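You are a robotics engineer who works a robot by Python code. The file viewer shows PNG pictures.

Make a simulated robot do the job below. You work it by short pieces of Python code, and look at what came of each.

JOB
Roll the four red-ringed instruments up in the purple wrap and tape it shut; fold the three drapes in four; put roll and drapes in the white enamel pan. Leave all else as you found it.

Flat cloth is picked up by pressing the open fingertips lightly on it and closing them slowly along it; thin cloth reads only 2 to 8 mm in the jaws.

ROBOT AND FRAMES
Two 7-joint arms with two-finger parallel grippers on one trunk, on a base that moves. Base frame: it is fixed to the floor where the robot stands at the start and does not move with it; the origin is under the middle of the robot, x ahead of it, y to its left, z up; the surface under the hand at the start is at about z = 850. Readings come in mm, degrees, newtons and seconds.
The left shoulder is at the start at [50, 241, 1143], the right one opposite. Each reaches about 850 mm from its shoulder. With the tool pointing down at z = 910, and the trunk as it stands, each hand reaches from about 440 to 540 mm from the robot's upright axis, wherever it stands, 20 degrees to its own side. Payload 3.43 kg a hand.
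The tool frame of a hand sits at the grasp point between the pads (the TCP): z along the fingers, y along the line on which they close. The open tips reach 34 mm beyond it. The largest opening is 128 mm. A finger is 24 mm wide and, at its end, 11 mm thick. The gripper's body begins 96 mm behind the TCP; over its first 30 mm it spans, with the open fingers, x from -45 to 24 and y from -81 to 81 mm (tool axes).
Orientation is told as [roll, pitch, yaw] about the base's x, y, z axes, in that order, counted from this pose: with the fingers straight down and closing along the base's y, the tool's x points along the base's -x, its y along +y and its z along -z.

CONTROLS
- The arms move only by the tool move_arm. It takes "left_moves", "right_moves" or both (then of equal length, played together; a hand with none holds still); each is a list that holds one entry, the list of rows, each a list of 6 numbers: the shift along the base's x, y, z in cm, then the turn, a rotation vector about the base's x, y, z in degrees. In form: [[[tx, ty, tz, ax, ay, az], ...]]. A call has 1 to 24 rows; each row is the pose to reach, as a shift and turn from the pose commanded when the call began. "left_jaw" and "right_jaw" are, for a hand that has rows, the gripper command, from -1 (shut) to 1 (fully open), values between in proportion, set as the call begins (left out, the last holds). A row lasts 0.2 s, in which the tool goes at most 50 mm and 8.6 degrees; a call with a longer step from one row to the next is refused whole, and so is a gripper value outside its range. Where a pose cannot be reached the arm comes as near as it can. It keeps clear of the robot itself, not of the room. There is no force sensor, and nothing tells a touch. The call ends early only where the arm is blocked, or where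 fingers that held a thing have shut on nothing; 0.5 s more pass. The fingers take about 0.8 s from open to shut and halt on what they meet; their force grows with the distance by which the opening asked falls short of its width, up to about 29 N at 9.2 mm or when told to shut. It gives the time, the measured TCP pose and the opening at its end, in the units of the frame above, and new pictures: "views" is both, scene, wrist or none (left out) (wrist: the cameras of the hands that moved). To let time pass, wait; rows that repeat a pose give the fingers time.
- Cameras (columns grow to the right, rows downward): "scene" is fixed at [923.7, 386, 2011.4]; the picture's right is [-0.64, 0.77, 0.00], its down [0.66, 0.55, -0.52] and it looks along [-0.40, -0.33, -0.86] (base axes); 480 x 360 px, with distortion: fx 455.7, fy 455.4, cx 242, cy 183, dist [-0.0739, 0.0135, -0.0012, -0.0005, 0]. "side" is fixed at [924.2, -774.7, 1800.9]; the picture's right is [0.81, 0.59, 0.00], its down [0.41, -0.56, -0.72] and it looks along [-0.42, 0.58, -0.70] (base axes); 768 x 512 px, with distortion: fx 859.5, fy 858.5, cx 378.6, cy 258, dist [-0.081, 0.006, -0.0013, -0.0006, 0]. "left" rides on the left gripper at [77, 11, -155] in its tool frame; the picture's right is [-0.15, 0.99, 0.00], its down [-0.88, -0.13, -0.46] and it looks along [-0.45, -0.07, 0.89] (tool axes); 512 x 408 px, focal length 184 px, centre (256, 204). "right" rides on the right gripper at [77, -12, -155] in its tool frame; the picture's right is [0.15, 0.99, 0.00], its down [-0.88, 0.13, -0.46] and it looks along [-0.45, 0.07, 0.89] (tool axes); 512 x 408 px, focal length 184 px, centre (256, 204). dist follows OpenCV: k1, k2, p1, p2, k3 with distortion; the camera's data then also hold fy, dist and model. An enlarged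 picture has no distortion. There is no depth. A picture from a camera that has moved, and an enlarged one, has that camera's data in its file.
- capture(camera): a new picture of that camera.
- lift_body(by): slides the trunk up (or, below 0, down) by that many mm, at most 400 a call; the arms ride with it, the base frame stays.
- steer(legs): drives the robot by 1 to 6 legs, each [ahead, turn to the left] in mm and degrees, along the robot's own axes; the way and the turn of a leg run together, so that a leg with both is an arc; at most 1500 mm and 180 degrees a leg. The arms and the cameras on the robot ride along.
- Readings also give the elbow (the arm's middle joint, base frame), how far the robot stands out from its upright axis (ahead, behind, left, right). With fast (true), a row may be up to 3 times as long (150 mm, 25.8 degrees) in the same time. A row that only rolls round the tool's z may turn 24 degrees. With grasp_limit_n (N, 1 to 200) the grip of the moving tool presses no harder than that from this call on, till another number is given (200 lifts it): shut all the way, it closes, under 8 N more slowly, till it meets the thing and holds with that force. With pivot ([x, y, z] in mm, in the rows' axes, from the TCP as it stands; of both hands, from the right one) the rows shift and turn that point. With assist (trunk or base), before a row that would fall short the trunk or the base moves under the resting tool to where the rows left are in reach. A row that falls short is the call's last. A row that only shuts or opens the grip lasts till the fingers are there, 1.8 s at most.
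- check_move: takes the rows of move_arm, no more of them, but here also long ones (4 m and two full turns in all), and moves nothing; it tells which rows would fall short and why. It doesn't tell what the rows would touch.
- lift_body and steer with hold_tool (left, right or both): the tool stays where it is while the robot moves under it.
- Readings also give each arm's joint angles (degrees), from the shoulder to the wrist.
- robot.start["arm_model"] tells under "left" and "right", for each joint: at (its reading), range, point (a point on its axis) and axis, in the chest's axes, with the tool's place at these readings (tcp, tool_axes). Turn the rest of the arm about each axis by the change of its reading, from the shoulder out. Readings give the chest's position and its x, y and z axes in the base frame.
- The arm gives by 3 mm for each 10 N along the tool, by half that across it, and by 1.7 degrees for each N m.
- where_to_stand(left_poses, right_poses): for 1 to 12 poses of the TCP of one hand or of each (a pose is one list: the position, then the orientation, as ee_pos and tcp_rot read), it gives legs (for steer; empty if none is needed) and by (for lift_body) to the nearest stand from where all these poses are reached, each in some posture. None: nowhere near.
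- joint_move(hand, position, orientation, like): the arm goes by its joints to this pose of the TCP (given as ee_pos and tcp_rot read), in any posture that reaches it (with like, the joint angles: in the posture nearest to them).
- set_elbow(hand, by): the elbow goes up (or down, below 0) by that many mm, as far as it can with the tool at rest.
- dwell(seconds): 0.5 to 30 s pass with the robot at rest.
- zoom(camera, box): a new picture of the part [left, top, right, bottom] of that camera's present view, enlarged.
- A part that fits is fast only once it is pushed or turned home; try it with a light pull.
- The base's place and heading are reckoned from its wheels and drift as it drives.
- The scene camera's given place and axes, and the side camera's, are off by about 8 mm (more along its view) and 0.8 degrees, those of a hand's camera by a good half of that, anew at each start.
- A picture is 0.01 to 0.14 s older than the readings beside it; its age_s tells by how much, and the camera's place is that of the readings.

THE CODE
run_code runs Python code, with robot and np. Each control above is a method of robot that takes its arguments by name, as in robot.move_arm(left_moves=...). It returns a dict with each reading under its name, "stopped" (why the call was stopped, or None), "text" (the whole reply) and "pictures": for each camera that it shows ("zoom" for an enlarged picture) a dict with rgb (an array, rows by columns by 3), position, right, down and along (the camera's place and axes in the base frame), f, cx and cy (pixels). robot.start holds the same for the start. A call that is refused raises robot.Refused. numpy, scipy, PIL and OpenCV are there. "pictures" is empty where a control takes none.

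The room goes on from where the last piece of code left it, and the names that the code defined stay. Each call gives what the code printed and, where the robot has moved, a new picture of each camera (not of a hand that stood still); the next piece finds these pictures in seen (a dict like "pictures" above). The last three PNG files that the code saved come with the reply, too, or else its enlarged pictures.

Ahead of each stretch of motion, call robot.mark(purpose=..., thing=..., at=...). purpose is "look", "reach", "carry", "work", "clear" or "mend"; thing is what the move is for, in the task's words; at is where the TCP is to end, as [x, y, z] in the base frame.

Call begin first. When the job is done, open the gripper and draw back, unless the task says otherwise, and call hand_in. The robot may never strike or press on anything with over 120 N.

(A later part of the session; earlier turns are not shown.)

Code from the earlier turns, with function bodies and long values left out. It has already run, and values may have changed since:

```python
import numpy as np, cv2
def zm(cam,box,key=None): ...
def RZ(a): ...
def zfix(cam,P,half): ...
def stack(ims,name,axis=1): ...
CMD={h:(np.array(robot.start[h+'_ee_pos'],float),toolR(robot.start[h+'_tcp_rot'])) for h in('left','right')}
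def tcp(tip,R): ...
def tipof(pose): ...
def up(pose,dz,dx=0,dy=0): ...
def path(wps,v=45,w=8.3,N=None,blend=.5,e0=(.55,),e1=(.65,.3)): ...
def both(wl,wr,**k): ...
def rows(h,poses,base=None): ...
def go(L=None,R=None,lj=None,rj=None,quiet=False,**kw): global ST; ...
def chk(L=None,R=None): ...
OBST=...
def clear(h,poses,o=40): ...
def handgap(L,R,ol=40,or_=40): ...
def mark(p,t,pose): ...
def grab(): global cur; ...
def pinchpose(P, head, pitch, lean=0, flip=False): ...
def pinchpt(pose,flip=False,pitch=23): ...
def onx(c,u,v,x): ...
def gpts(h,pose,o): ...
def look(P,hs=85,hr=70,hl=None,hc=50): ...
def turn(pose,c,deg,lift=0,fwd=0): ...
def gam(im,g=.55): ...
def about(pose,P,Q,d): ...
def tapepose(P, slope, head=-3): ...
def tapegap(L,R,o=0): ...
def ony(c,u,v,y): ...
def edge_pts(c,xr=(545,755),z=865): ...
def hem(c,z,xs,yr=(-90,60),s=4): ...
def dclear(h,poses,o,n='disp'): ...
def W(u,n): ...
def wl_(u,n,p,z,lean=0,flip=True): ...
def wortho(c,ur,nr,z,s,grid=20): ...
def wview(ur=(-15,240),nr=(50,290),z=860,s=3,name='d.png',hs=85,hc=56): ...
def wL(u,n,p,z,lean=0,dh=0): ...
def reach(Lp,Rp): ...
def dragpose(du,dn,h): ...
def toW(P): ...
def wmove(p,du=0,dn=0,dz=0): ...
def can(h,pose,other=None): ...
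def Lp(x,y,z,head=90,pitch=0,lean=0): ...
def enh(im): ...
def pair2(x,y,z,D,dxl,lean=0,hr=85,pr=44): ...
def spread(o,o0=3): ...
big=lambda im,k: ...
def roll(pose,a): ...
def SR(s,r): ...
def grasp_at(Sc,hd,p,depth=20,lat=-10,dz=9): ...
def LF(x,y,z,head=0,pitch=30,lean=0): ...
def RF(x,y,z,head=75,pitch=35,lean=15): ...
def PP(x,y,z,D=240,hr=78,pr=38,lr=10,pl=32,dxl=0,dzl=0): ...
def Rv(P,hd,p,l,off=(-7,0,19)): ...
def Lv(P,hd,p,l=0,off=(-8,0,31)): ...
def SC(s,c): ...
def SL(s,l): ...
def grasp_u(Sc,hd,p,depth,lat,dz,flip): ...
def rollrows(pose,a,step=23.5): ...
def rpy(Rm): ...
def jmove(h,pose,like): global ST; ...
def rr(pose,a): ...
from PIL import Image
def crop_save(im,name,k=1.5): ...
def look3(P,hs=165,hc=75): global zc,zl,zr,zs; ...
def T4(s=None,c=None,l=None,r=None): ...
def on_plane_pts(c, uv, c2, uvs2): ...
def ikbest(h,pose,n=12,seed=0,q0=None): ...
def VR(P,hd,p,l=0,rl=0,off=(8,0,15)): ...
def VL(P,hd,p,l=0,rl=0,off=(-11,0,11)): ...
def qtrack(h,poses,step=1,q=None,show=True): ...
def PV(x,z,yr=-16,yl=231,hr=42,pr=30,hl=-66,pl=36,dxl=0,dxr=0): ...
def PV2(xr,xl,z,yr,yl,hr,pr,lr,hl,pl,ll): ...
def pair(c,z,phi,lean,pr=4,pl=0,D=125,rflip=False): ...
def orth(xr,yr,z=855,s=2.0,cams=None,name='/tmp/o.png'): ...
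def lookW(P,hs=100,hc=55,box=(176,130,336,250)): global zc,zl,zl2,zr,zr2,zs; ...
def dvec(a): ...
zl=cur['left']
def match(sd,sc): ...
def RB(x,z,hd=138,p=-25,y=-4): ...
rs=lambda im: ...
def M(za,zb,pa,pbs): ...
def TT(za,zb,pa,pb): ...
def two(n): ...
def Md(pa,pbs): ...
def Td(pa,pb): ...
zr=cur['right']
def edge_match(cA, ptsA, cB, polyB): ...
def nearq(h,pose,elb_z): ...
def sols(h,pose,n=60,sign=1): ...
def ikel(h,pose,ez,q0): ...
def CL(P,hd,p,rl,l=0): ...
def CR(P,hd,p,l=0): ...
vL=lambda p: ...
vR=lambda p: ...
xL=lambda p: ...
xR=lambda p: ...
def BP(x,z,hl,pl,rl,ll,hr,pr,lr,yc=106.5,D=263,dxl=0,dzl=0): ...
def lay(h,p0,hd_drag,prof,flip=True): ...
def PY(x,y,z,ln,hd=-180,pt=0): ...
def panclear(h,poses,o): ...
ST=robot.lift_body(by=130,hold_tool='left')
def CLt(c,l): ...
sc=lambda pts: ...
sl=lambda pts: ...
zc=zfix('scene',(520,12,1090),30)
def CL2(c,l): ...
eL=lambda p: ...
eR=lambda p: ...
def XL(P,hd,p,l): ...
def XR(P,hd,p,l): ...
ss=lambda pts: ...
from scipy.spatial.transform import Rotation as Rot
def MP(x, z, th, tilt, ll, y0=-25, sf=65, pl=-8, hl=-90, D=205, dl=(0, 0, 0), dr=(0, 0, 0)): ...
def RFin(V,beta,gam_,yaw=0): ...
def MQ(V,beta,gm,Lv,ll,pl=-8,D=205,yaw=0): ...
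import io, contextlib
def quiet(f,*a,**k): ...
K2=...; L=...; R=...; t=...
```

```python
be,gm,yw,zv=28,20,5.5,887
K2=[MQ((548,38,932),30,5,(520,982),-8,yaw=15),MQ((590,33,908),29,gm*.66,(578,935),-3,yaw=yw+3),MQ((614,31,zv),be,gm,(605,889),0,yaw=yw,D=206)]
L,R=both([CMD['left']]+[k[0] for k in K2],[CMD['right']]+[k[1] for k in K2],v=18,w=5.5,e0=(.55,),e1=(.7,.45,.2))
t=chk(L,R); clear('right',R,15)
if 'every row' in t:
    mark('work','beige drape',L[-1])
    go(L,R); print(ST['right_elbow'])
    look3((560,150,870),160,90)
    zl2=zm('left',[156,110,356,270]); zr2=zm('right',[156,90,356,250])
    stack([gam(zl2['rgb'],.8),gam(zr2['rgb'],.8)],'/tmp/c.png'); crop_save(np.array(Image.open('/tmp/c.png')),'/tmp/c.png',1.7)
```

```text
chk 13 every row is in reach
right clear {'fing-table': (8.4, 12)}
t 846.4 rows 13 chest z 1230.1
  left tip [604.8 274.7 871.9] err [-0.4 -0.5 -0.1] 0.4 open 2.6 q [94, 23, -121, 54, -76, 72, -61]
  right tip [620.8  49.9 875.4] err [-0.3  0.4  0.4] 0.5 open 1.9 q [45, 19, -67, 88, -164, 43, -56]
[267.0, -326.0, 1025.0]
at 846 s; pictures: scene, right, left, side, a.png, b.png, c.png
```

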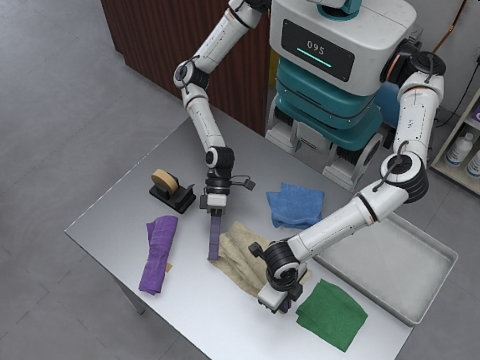

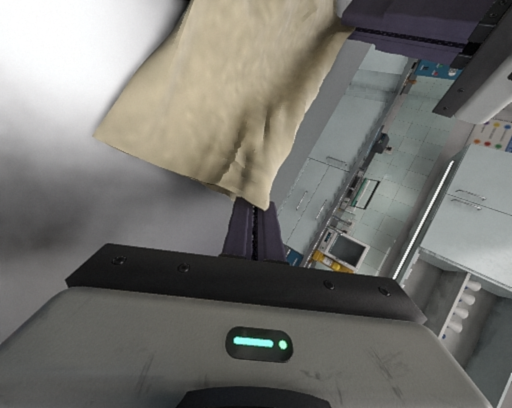

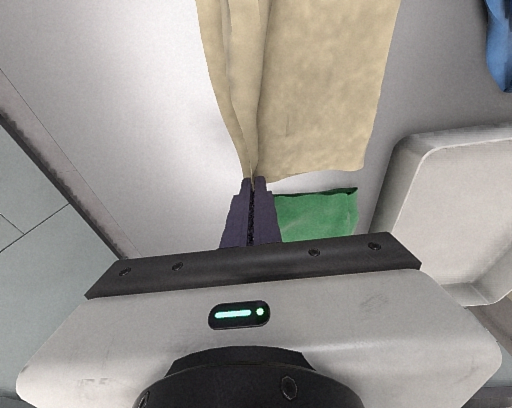

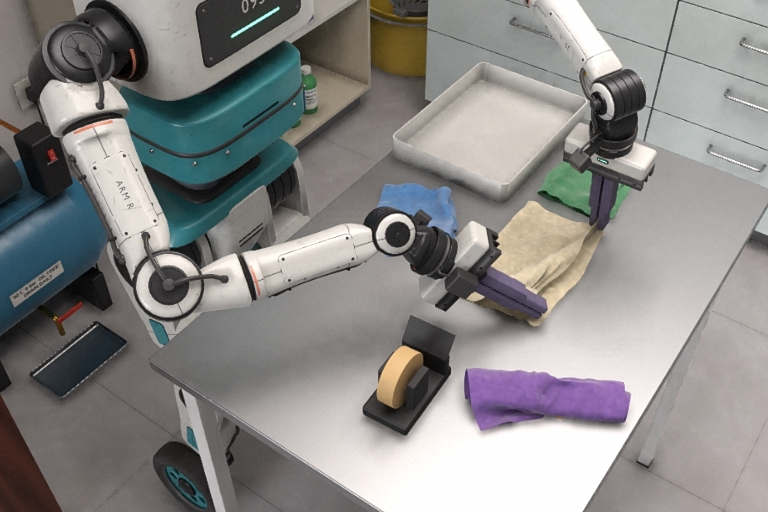

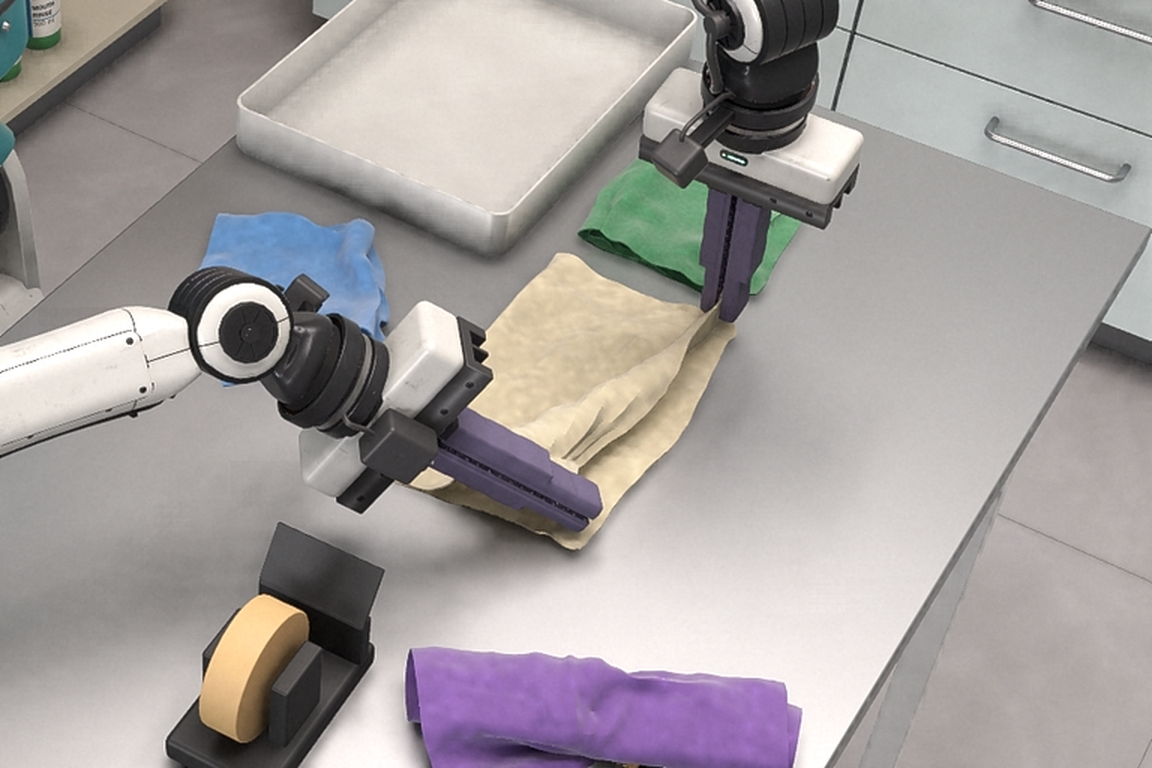

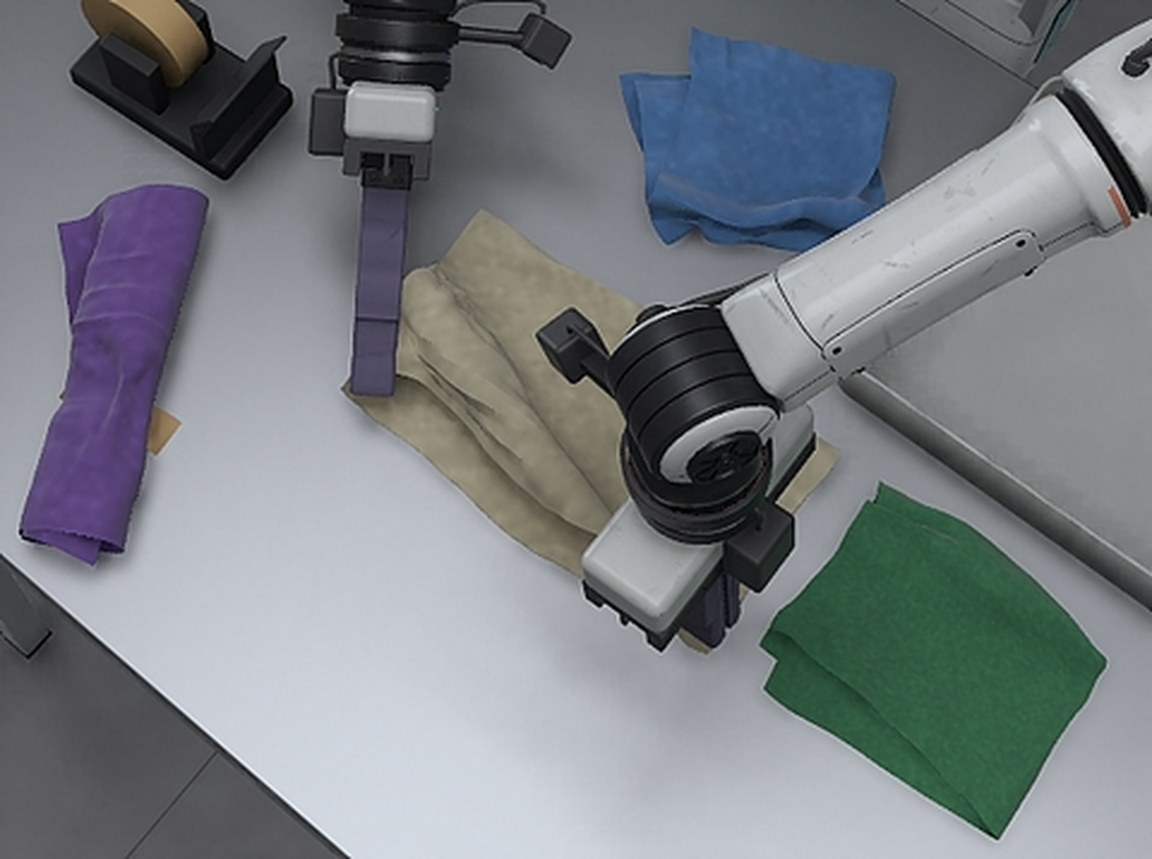

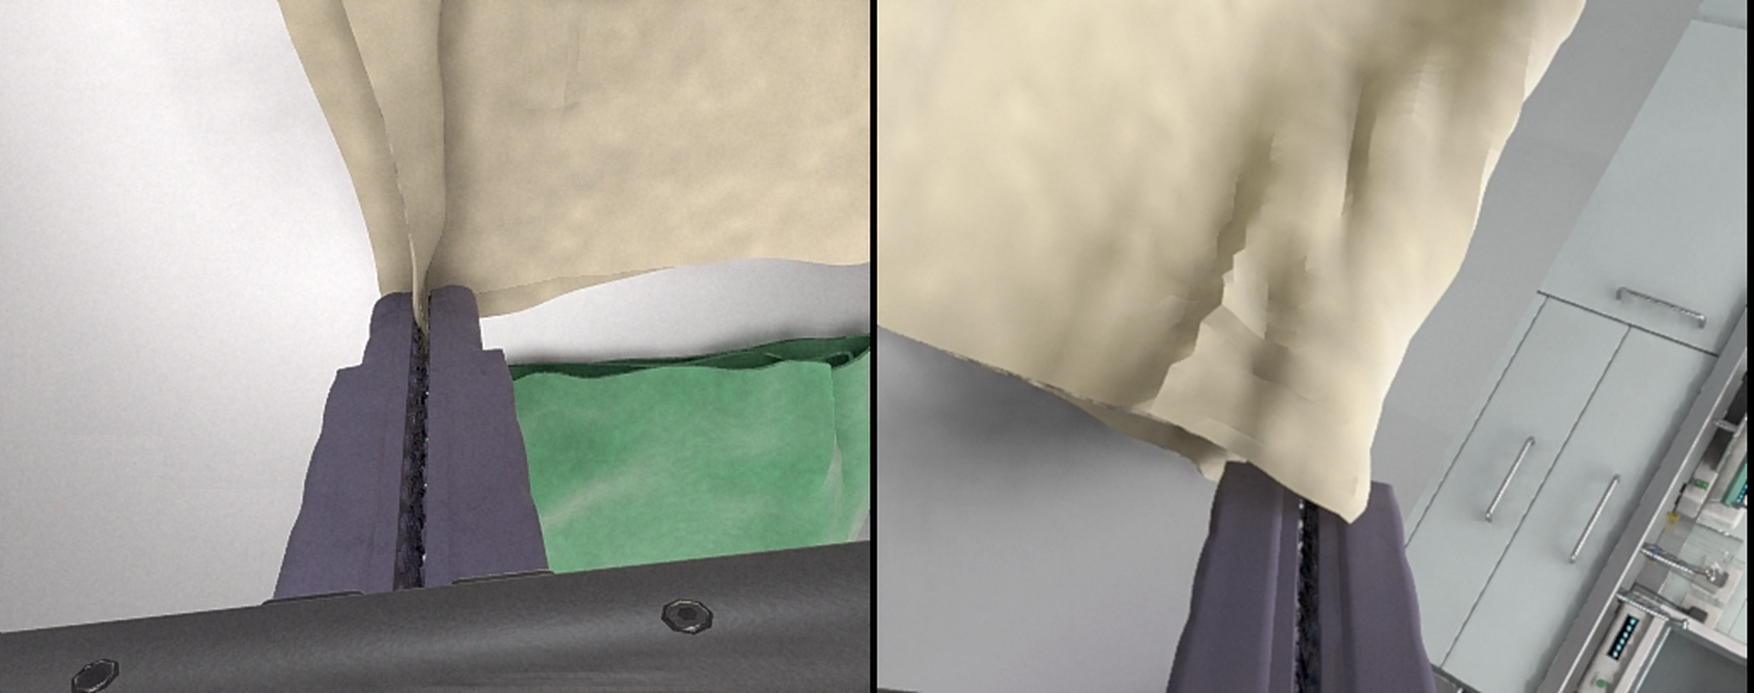

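```python
orth((440,700),(-40,320),z=854,s=2.0,cams=(zc,zl,zr))
im=Image.open('/tmp/o.png'); print(im.size)
zs2=zfix('side',(560,25,880),55); crop_save(gam(zs2['rgb'],1.0),'/tmp/a.png',1.5)
```

```text
(2172, 520)
at 846 s; pictures: a.png
```

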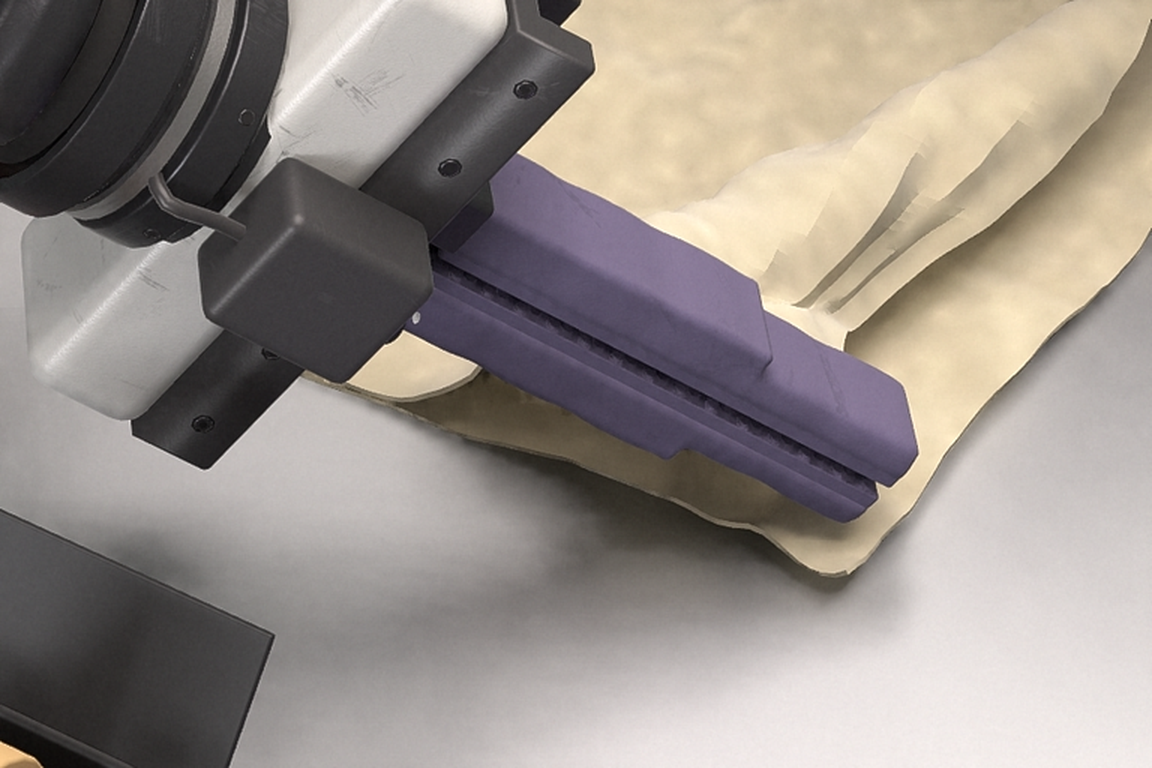

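View /tmp/o.png

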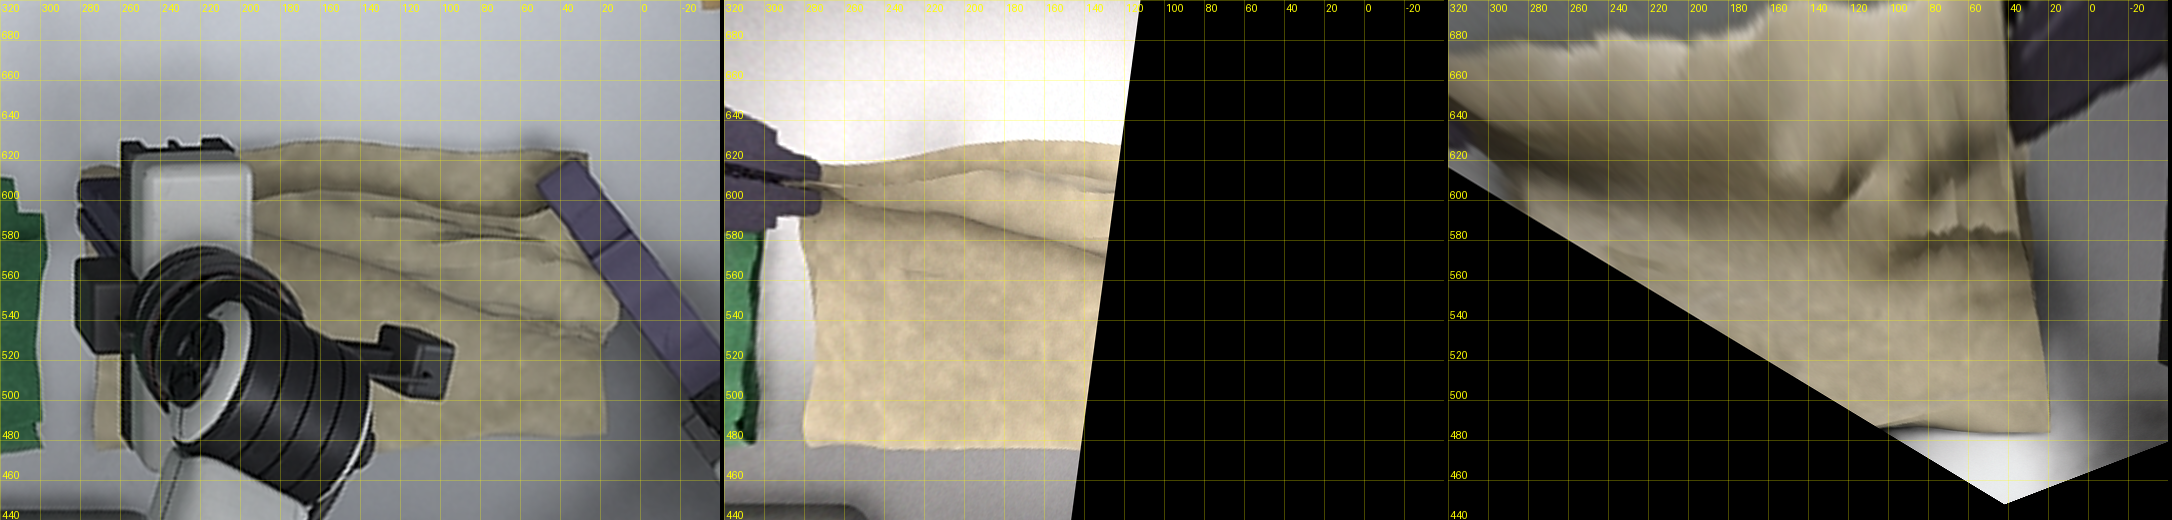

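```python
l,r=CMD['left'],CMD['right']
r1=up(r,-1,17,0); l1=up(l,-3,2,0)
w1=up(r1,8,20,-20); w2=tcp(tipof(up(r1,55,30,-34)),RZ(3)@Rot.from_rotvec(np.array([-.5,.86,0])*np.radians(10)).as_matrix()@r[1])
Rw=[r1,r1]+path([r1,w1,w2],v=18)
lw=[l1,up(l1,14,8,5),LF(600,270,945,-82,0,0)]
Lw=[l1,l1]+path(lw,N=len(Rw)-2)
A,B=both([l,l1],[r,r1],v=10)
t=chk(A+Lw,B+Rw); clear('right',B+Rw,15); clear('left',A+Lw,15); print(round(np.linalg.norm(eL(l1)-eR(r1))),w2[1][:,2])
if 'every row' in t:
    go(A,B)
    mark('clear','beige drape',Rw[-1])
    go(Lw,Rw,lj=15,rj=15)
    look3((560,150,860),160,90)
    orth((440,700),(-40,320),z=854,s=2.0)
```

```text
chk 13 every row is in reach
right clear {'fing-table': (7.4, 3), 'body-table': (29.0, 5), 'body-disp': (5.9, 8), 'wrist-disp': (23.5, 7)}
left clear {'fing-table': (17.1, 5), 'fing-green': (8.8, 6)}
207 [ 0.57518006  0.44189743 -0.6884    ]
t 847.5 rows 4 chest z 1230.1
  left tip [606.7 275.2 869.4] err [-0.5  0.   0.4] 0.4 open 2.6 q [94, 23, -121, 53, -76, 72, -61]
  right tip [638.   49.7 874.5] err [-0.1  0.2  0.5] 0.5 open 1.9 q [47, 18, -67, 84, -161, 41, -58]
t 850.3 rows 9 chest z 1229.7
  left tip [599.8 269.9 944.8] err [-0.3 -0.2 -0.2] 0.2 open 14.4 q [102, 29, -118, 59, -69, 76, -57]
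  right tip [667.8  15.9 930.3] err [-0.3  0.4  1.4] 0.3 open 15.2 q [63, 20, -70, 79, -132, 50, -74]
at 850 s; pictures: scene, right, left, side, b.png, c.png, o.png
```

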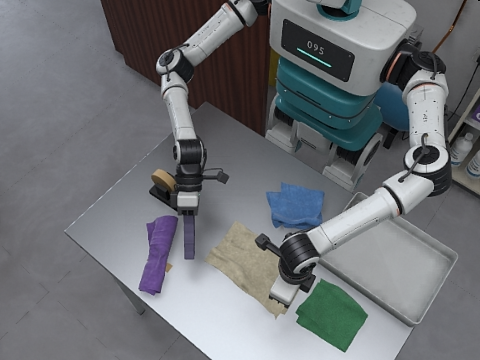

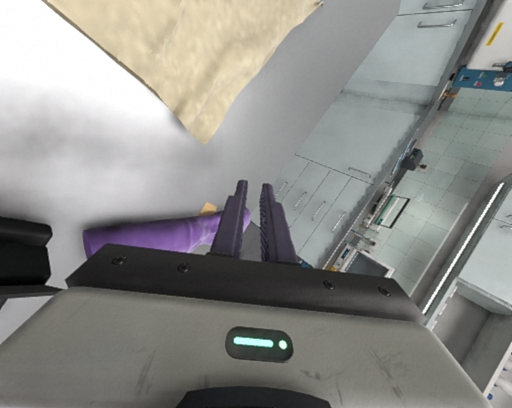

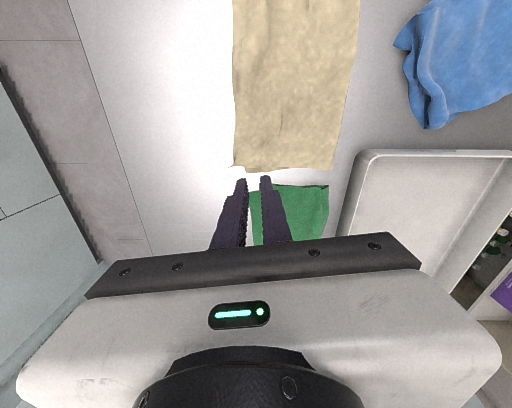

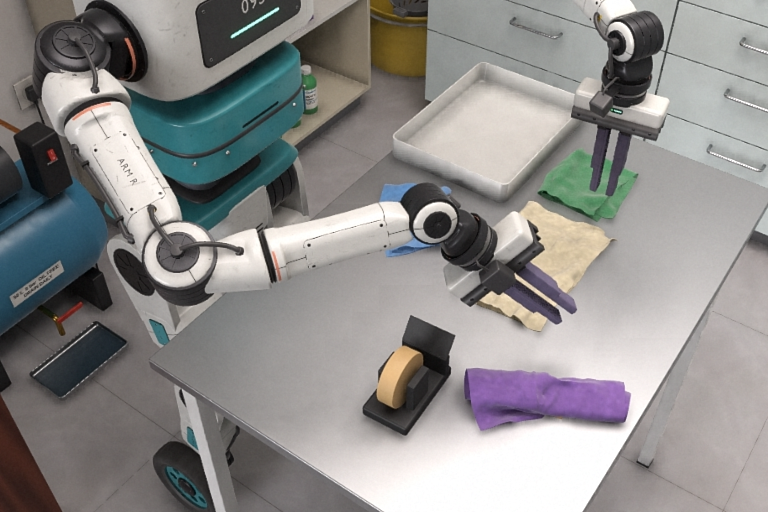

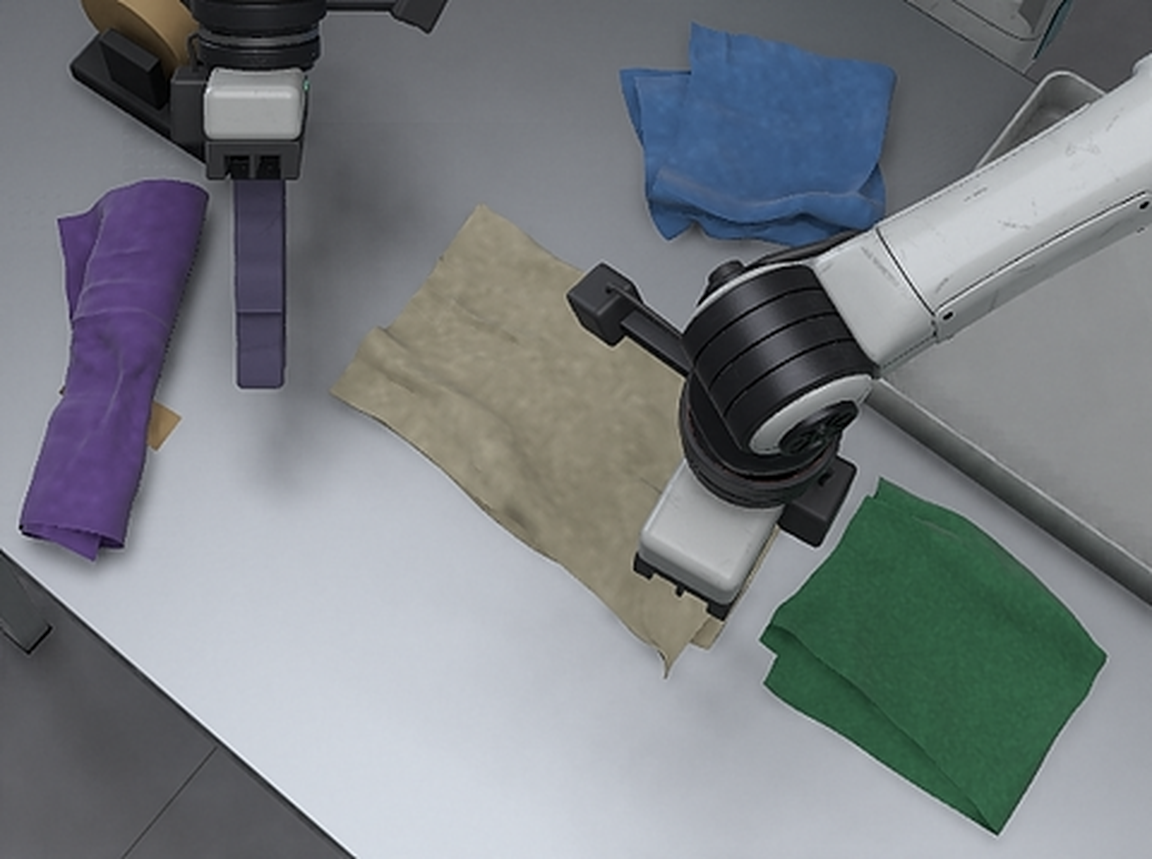

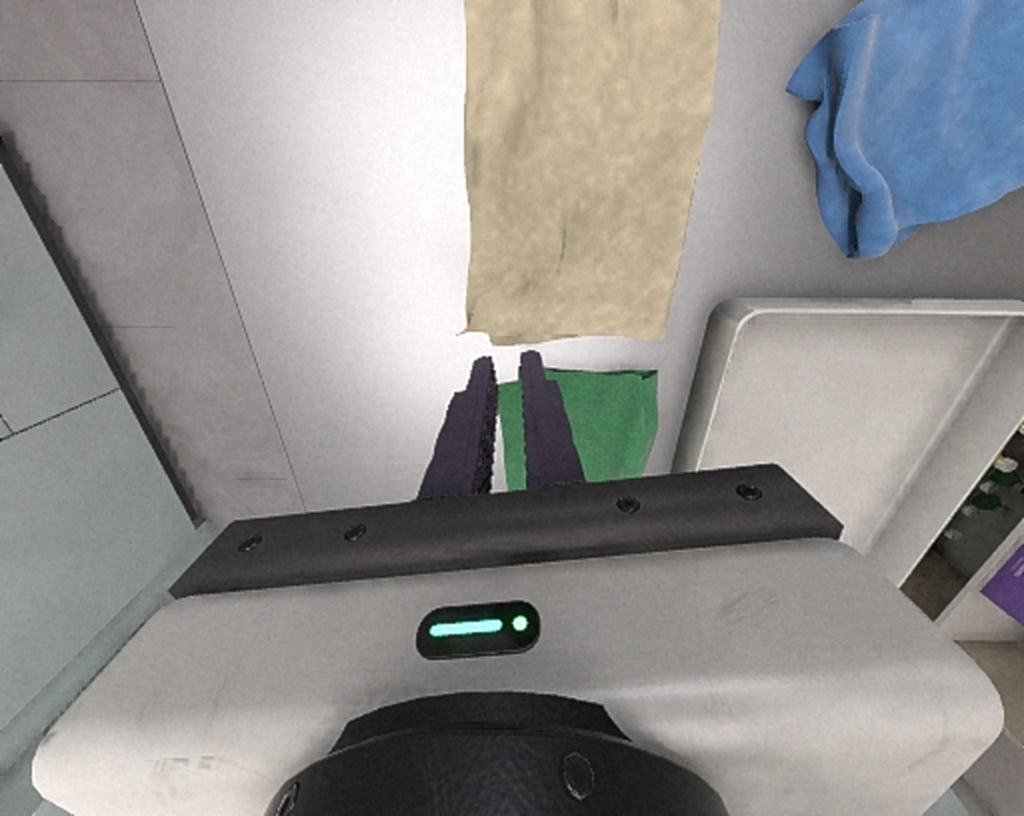

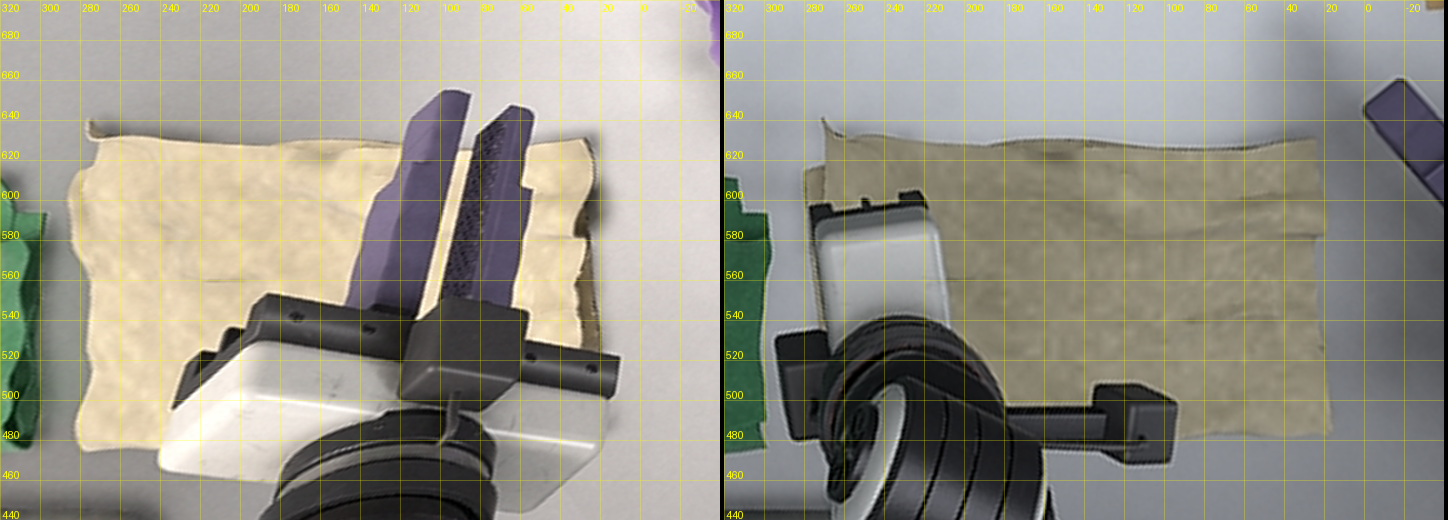

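```python
Lpark=LF(330,620,1150,0,0)
for (x,y,hd,p) in ((405,375,90,45),(405,375,90,55),(405,375,90,62),(400,370,80,55),(390,362,72,50),(390,362,72,58),(375,355,62,50),(375,355,62,58),(350,340,45,50),(405,375,97,55)):
    P=RF(x,y,866,hd,p,0); t=robot.check_move(right_moves=[rows('right',[RF(560,150,1000,50,50,0),up(P,90),P])],left_moves=[rows('left',[Lpark]*3)])['text']
    print((x,y,hd,p),t[:230])
print(ST['text'][:900])
```

```text
(405, 375, 90, 45) left hand would fall short: row 1, 2, 3 (row 1: joint 1, 3, 6 at its end (1 is at the shoulder); short by 20.0 mm and 3.0 degrees; another posture of the arm reaches the last pose; with assist the robot looks for a place from whic
(405, 375, 90, 55) left hand would fall short: row 1, 2, 3 (row 1: joint 1, 3, 6 at its end (1 is at the shoulder); short by 20.0 mm and 3.0 degrees; another posture of the arm reaches the last pose; with assist the robot looks for a place from whic
(405, 375, 90, 62) left hand would fall short: row 1, 2, 3 (row 1: joint 1, 3, 6 at its end (1 is at the shoulder); short by 20.0 mm and 3.0 degrees; another posture of the arm reaches the last pose; with assist the robot looks for a place from whic
(400, 370, 80, 55) left hand would fall short: row 1, 2, 3 (row 1: joint 1, 3, 6 at its end (1 is at the shoulder); short by 20.0 mm and 3.0 degrees; another posture of the arm reaches the last pose; with assist the robot looks for a place from whic
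(390, 362, 72, 50) left hand would fall short: row 1, 2, 3 (row 1: joint 1, 3, 6 at its end (1 is at the shoulder); short by 20.0 mm and 3.0 degrees; another posture of the arm reaches the last pose; with assist the robot looks for a place from whic
(390, 362, 72, 58) left hand would fall short: row 1, 2, 3 (row 1: joint 1, 3, 6 at its end (1 is at the shoulder); short by 20.0 mm and 3.0 degrees; another posture of the arm reaches the last pose; with assist the robot looks for a place from whic
(375, 355, 62, 50) left hand would fall short: row 1, 2, 3 (row 1: joint 1, 3, 6 at its end (1 is at the shoulder); short by 20.0 mm and 3.0 degrees; another posture of the arm reaches the last pose; with assist the robot looks for a place from whic
(375, 355, 62, 58) left hand would fall short: row 1, 2, 3 (row 1: joint 1, 3, 6 at its end (1 is at the shoulder); short by 20.0 mm and 3.0 degrees; another posture of the arm reaches the last pose; with assist the robot looks for a place from whic
(350, 340, 45, 50) left hand would fall short: row 1, 2, 3 (row 1: joint 1, 3, 6 at its end (1 is at the shoulder); short by 20.0 mm and 3.0 degrees; another posture of the arm reaches the last pose; with assist the robot looks for a place from whic
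(405, 375, 97, 55) left hand would fall short: row 1, 2, 3 (row 1: joint 1, 3, 6 at its end (1 is at the shoulder); short by 20.0 mm and 3.0 degrees; another posture of the arm reaches the last pose; with assist the robot looks for a place from whic
clock: 850.3
left_ee_pos: [599.7, 269.8, 978.8]
left_tcp_rot: [-0.2, -0.1, 98.1]
left_opening: 14.4
left_joint angles: [101.8, 29.2, -118.4, 59.4, -69.3, 76.4, -56.8]
left_elbow: [325.0, 377.0, 1278.0]
right_ee_pos: [648.2, 1.0, 953.8]
right_tcp_rot: [46.3, -3.1, -49.8]
right_opening: 15.2
right_joint angles: [63.0, 20.3, -69.5, 79.1, -131.6, 50.4, -73.6]
right_elbow: [318.0, -331.0, 1101.0]
left joints allow a turn about the tool's z of: [110.0, -230.0]
right joints allow a turn about the tool's z of: [280.0, -180.0]
trunk travel left (down, up): [-401.0, 0.0]
robot x, y, heading: [1.7, 2.0, -0.2]
stands out: [680.0, 280.0, 450.0, 400.0]
chest position: [-0.0, -0.0, 1229.7]
chest axes: [[1.0, 0.0, 0.0], [0.0, 1.0, 0.0], [0.0, 0.0, 1.0]]
at 850 s; pictures: scene, side
```

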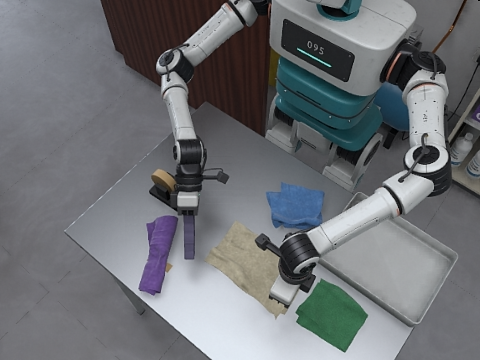

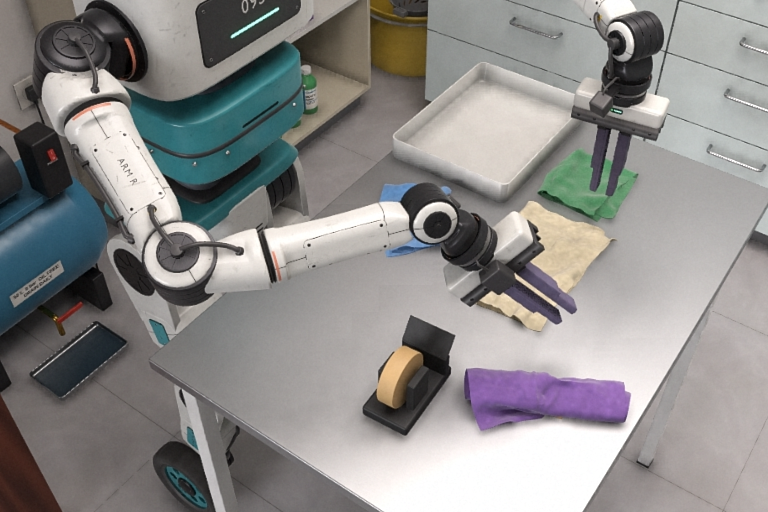

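```python
Lpark=LF(480,560,1050,0,10)
for (x,y,hd,p) in ((405,375,90,45),(405,375,90,55),(405,375,90,62),(400,370,80,55),(390,362,72,50),(390,362,72,58),(375,355,62,50),(375,355,62,58),(350,340,45,50),(405,375,97,55)):
    P=RF(x,y,866,hd,p,0); t=robot.check_move(right_moves=[rows('right',[RF(560,150,1000,50,50,0),up(P,90),P])],left_moves=[rows('left',[Lpark]*3)])['text']
    print((x,y,hd,p),t[:260])
```

```text
(405, 375, 90, 45) right hand would fall short: row 2, 3 (row 2: the arm would meet the robot's body; short by 33.0 mm and 5.0 degrees; no clear posture reaches the last pose from here; with assist the robot looks for a place from which the rows are in reach)
(405, 375, 90, 55) right hand would fall short: row 3 (row 3: the arm would meet the robot's body; short by 67.0 mm and 0.0 degrees; the last pose is in reach with the trunk moved by -100.0 mm; with assist the robot looks for a place from which the rows are in reach)
(405, 375, 90, 62) right hand would fall short: row 3 (row 3: the arm would meet the robot's body; short by 34.0 mm and 0.0 degrees; the last pose is in reach with the trunk moved by -50.0 mm; with assist the robot looks for a place from which the rows are in reach)
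(400, 370, 80, 55) right hand would fall short: row 3 (row 3: the arm would meet the robot's body; short by 21.0 mm and 0.0 degrees; the last pose is in reach with the trunk moved by -50.0 mm; with assist the robot looks for a place from which the rows are in reach)
(390, 362, 72, 50) right hand would fall short: row 3 (row 3: the arm would meet the robot's body; short by 56.0 mm and 0.0 degrees; the last pose is in reach with the trunk moved by -100.0 mm; with assist the robot looks for a place from which the rows are in reach)
(390, 362, 72, 58) every row is in reach
(375, 355, 62, 50) right hand would fall short: row 2, 3 (row 2: the arm would meet the robot's body; short by 11.0 mm and 0.0 degrees; no clear posture reaches the last pose from here; it does with the tool turned by [5.0, 9.0, 11.0] degrees about the base axes; with assist the
(375, 355, 62, 58) right hand would fall short: row 3 (row 3: joint 5 at its end (1 is at the shoulder); short by 46.0 mm and 0.0 degrees; another posture of the arm reaches the last pose; with assist the robot looks for a place from which the rows are in reach)
(350, 340, 45, 50) right hand would fall short: row 2, 3 (row 2: the arm would meet the robot's body; short by 69.0 mm and 1.0 degrees; no clear posture reaches the last pose from here; it does with the tool turned by [12.0, -3.0, 8.0] degrees about the base axes; with assist th
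(405, 375, 97, 55) right hand would fall short: row 2, 3 (row 2: the arm would meet the robot's body; short by 11.0 mm and 2.0 degrees; the last pose is in reach with the trunk moved by -150.0 mm; with assist the robot looks for a place from which the rows are in reach)
at 850 s; pictures: scene, side
```

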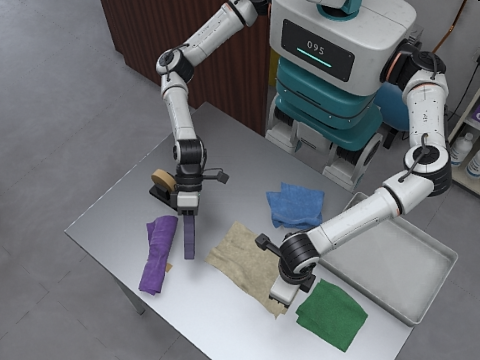

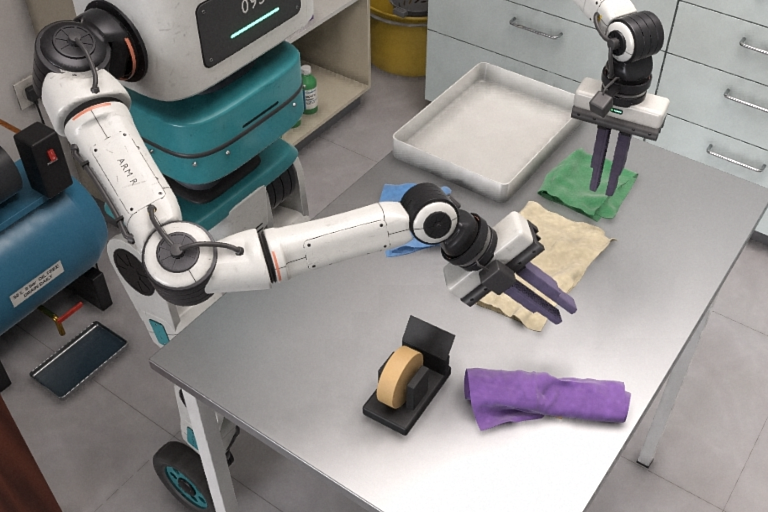

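```python
OBST['beige']=((475,632),(18,280),(850,858))
Gb=LF(552.5,148.5,851.0,-1,0)
wl=[CMD['left'],LF(570,195,935,-35,0),LF(553,150,895,-3,0),LF(552.5,148.5,872,-1,0),Gb]
WR=RF(665,-72,1000,27,52,0)
wr=[CMD['right'],up(CMD['right'],45,0,-20),WR]
L,R=both(wl,wr,v=32,w=7.8,e1=(.6,.35,.15))
t=chk(L,R); handgap(L,R,66,15); clear('right',R,15); qtrack('left',L,100); qtrack('right',R,100)
if 'every row' in t:
    mark('reach','beige drape',Gb)
    go(L,R,lj=66)
    lookW((553,150,860),110,60)
```

```text
chk 17 every row is in reach
handgap (np.float64(113.7), 13, 'body', 'body')
right clear {}
   [102, 29, -119, 60, -69, 76, -53] 0.0 0.0 [326.0, 375.0, 1278.0]
   [99, 17, -128, 70, -67, 60, 43] 0.0 0.0 [349.0, 319.0, 1263.0]
   [64, 22, -69, 81, -130, 52, -74] 0.0 0.0 [318.0, -339.0, 1107.0]
   [46, 23, -39, 97, -147, 68, 17] 0.0 0.0 [271.0, -349.0, 1039.0]
t 854.1 rows 17 chest z 1230.1
  left tip [552.1 148.  852.1] err [-0.5 -0.6  1.1] 0.3 open 65.9 q [97, 19, -124, 70, -71, 63, 44]
  right tip [ 664.2  -71.6 1001. ] err [-0.8  0.4  1. ] 0.3 open 15.2 q [46, 23, -39, 97, -146, 67, 17]
at 854 s; pictures: scene, right, left, side, a.png, b.png, c.png
```

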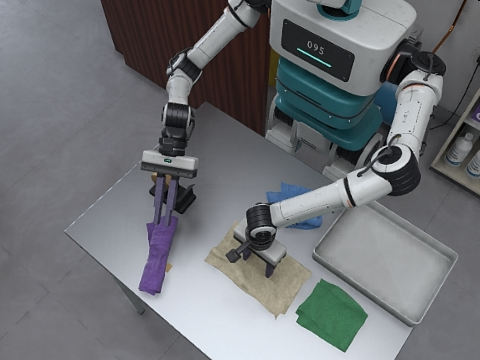

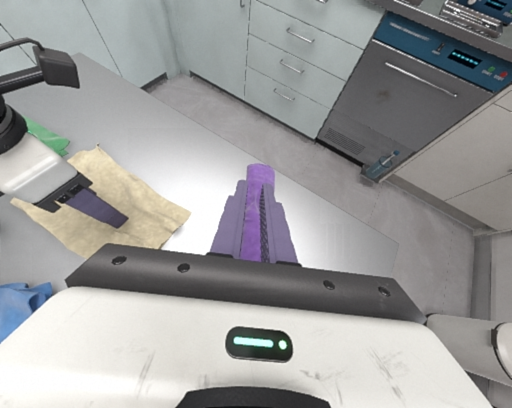

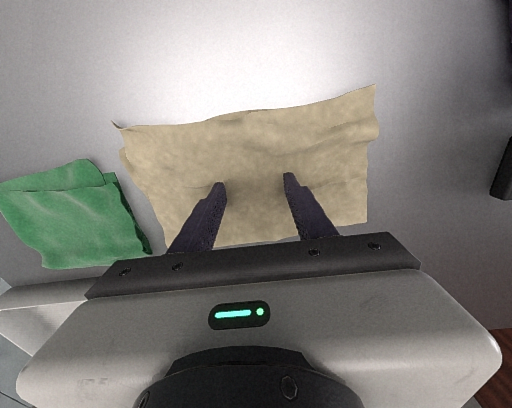

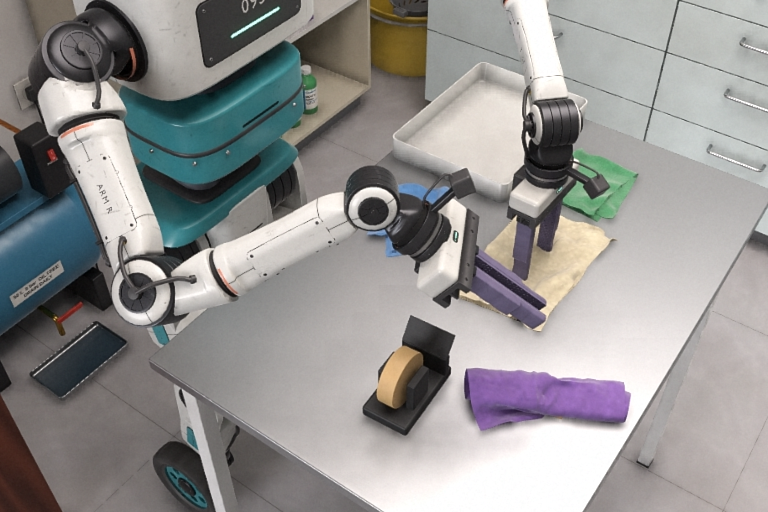

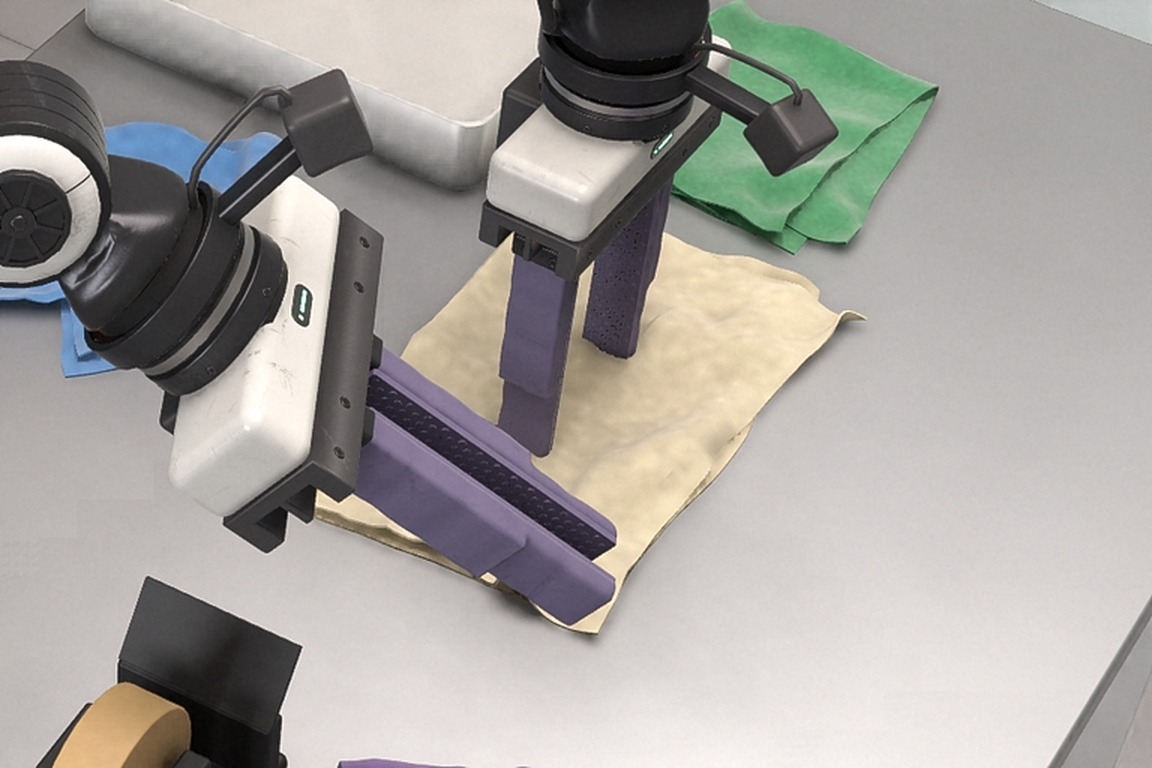

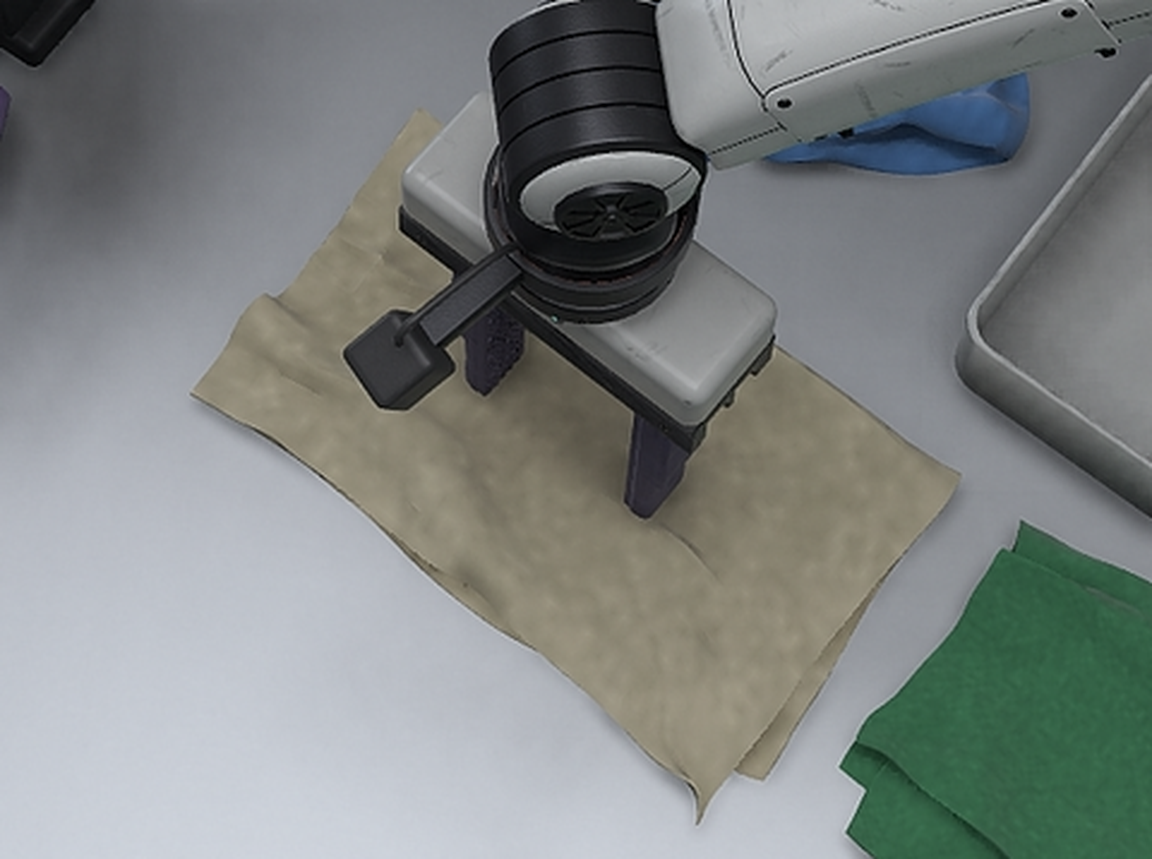

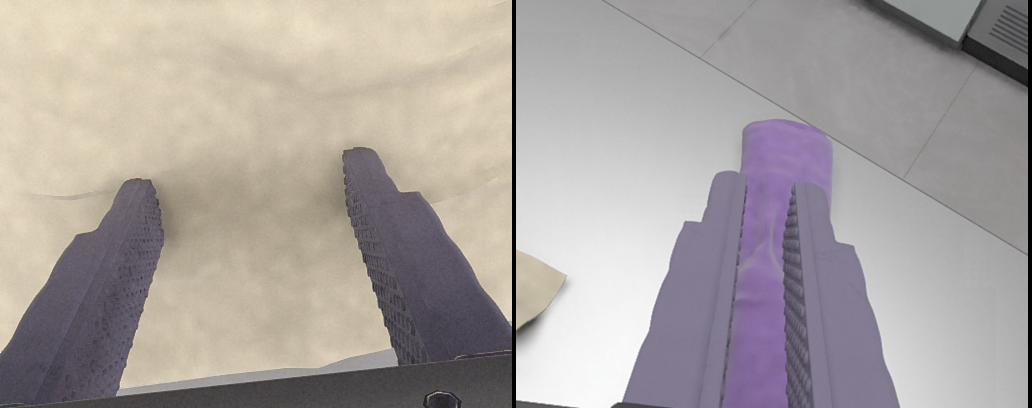

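```python
go(lj=0,grasp_limit_n=7.5)
lookW((553,150,865),100,55)
zr2=zm('right',[20,130,200,274]); stack([gam(zl2['rgb'],.9),gam(zr2['rgb'],.9)],'/tmp/c.png'); crop_save(np.array(Image.open('/tmp/c.png')),'/tmp/c.png',1.6)
```

```text
t 858.8 rows 1 chest z 1230.0
  left tip [552.4 148.1 852.3] err [-0.2 -0.3  1.3] 0.2 open 4.4 q [97, 19, -124, 70, -71, 62, 44]
at 859 s; pictures: scene, left, side, a.png, b.png, c.png
```

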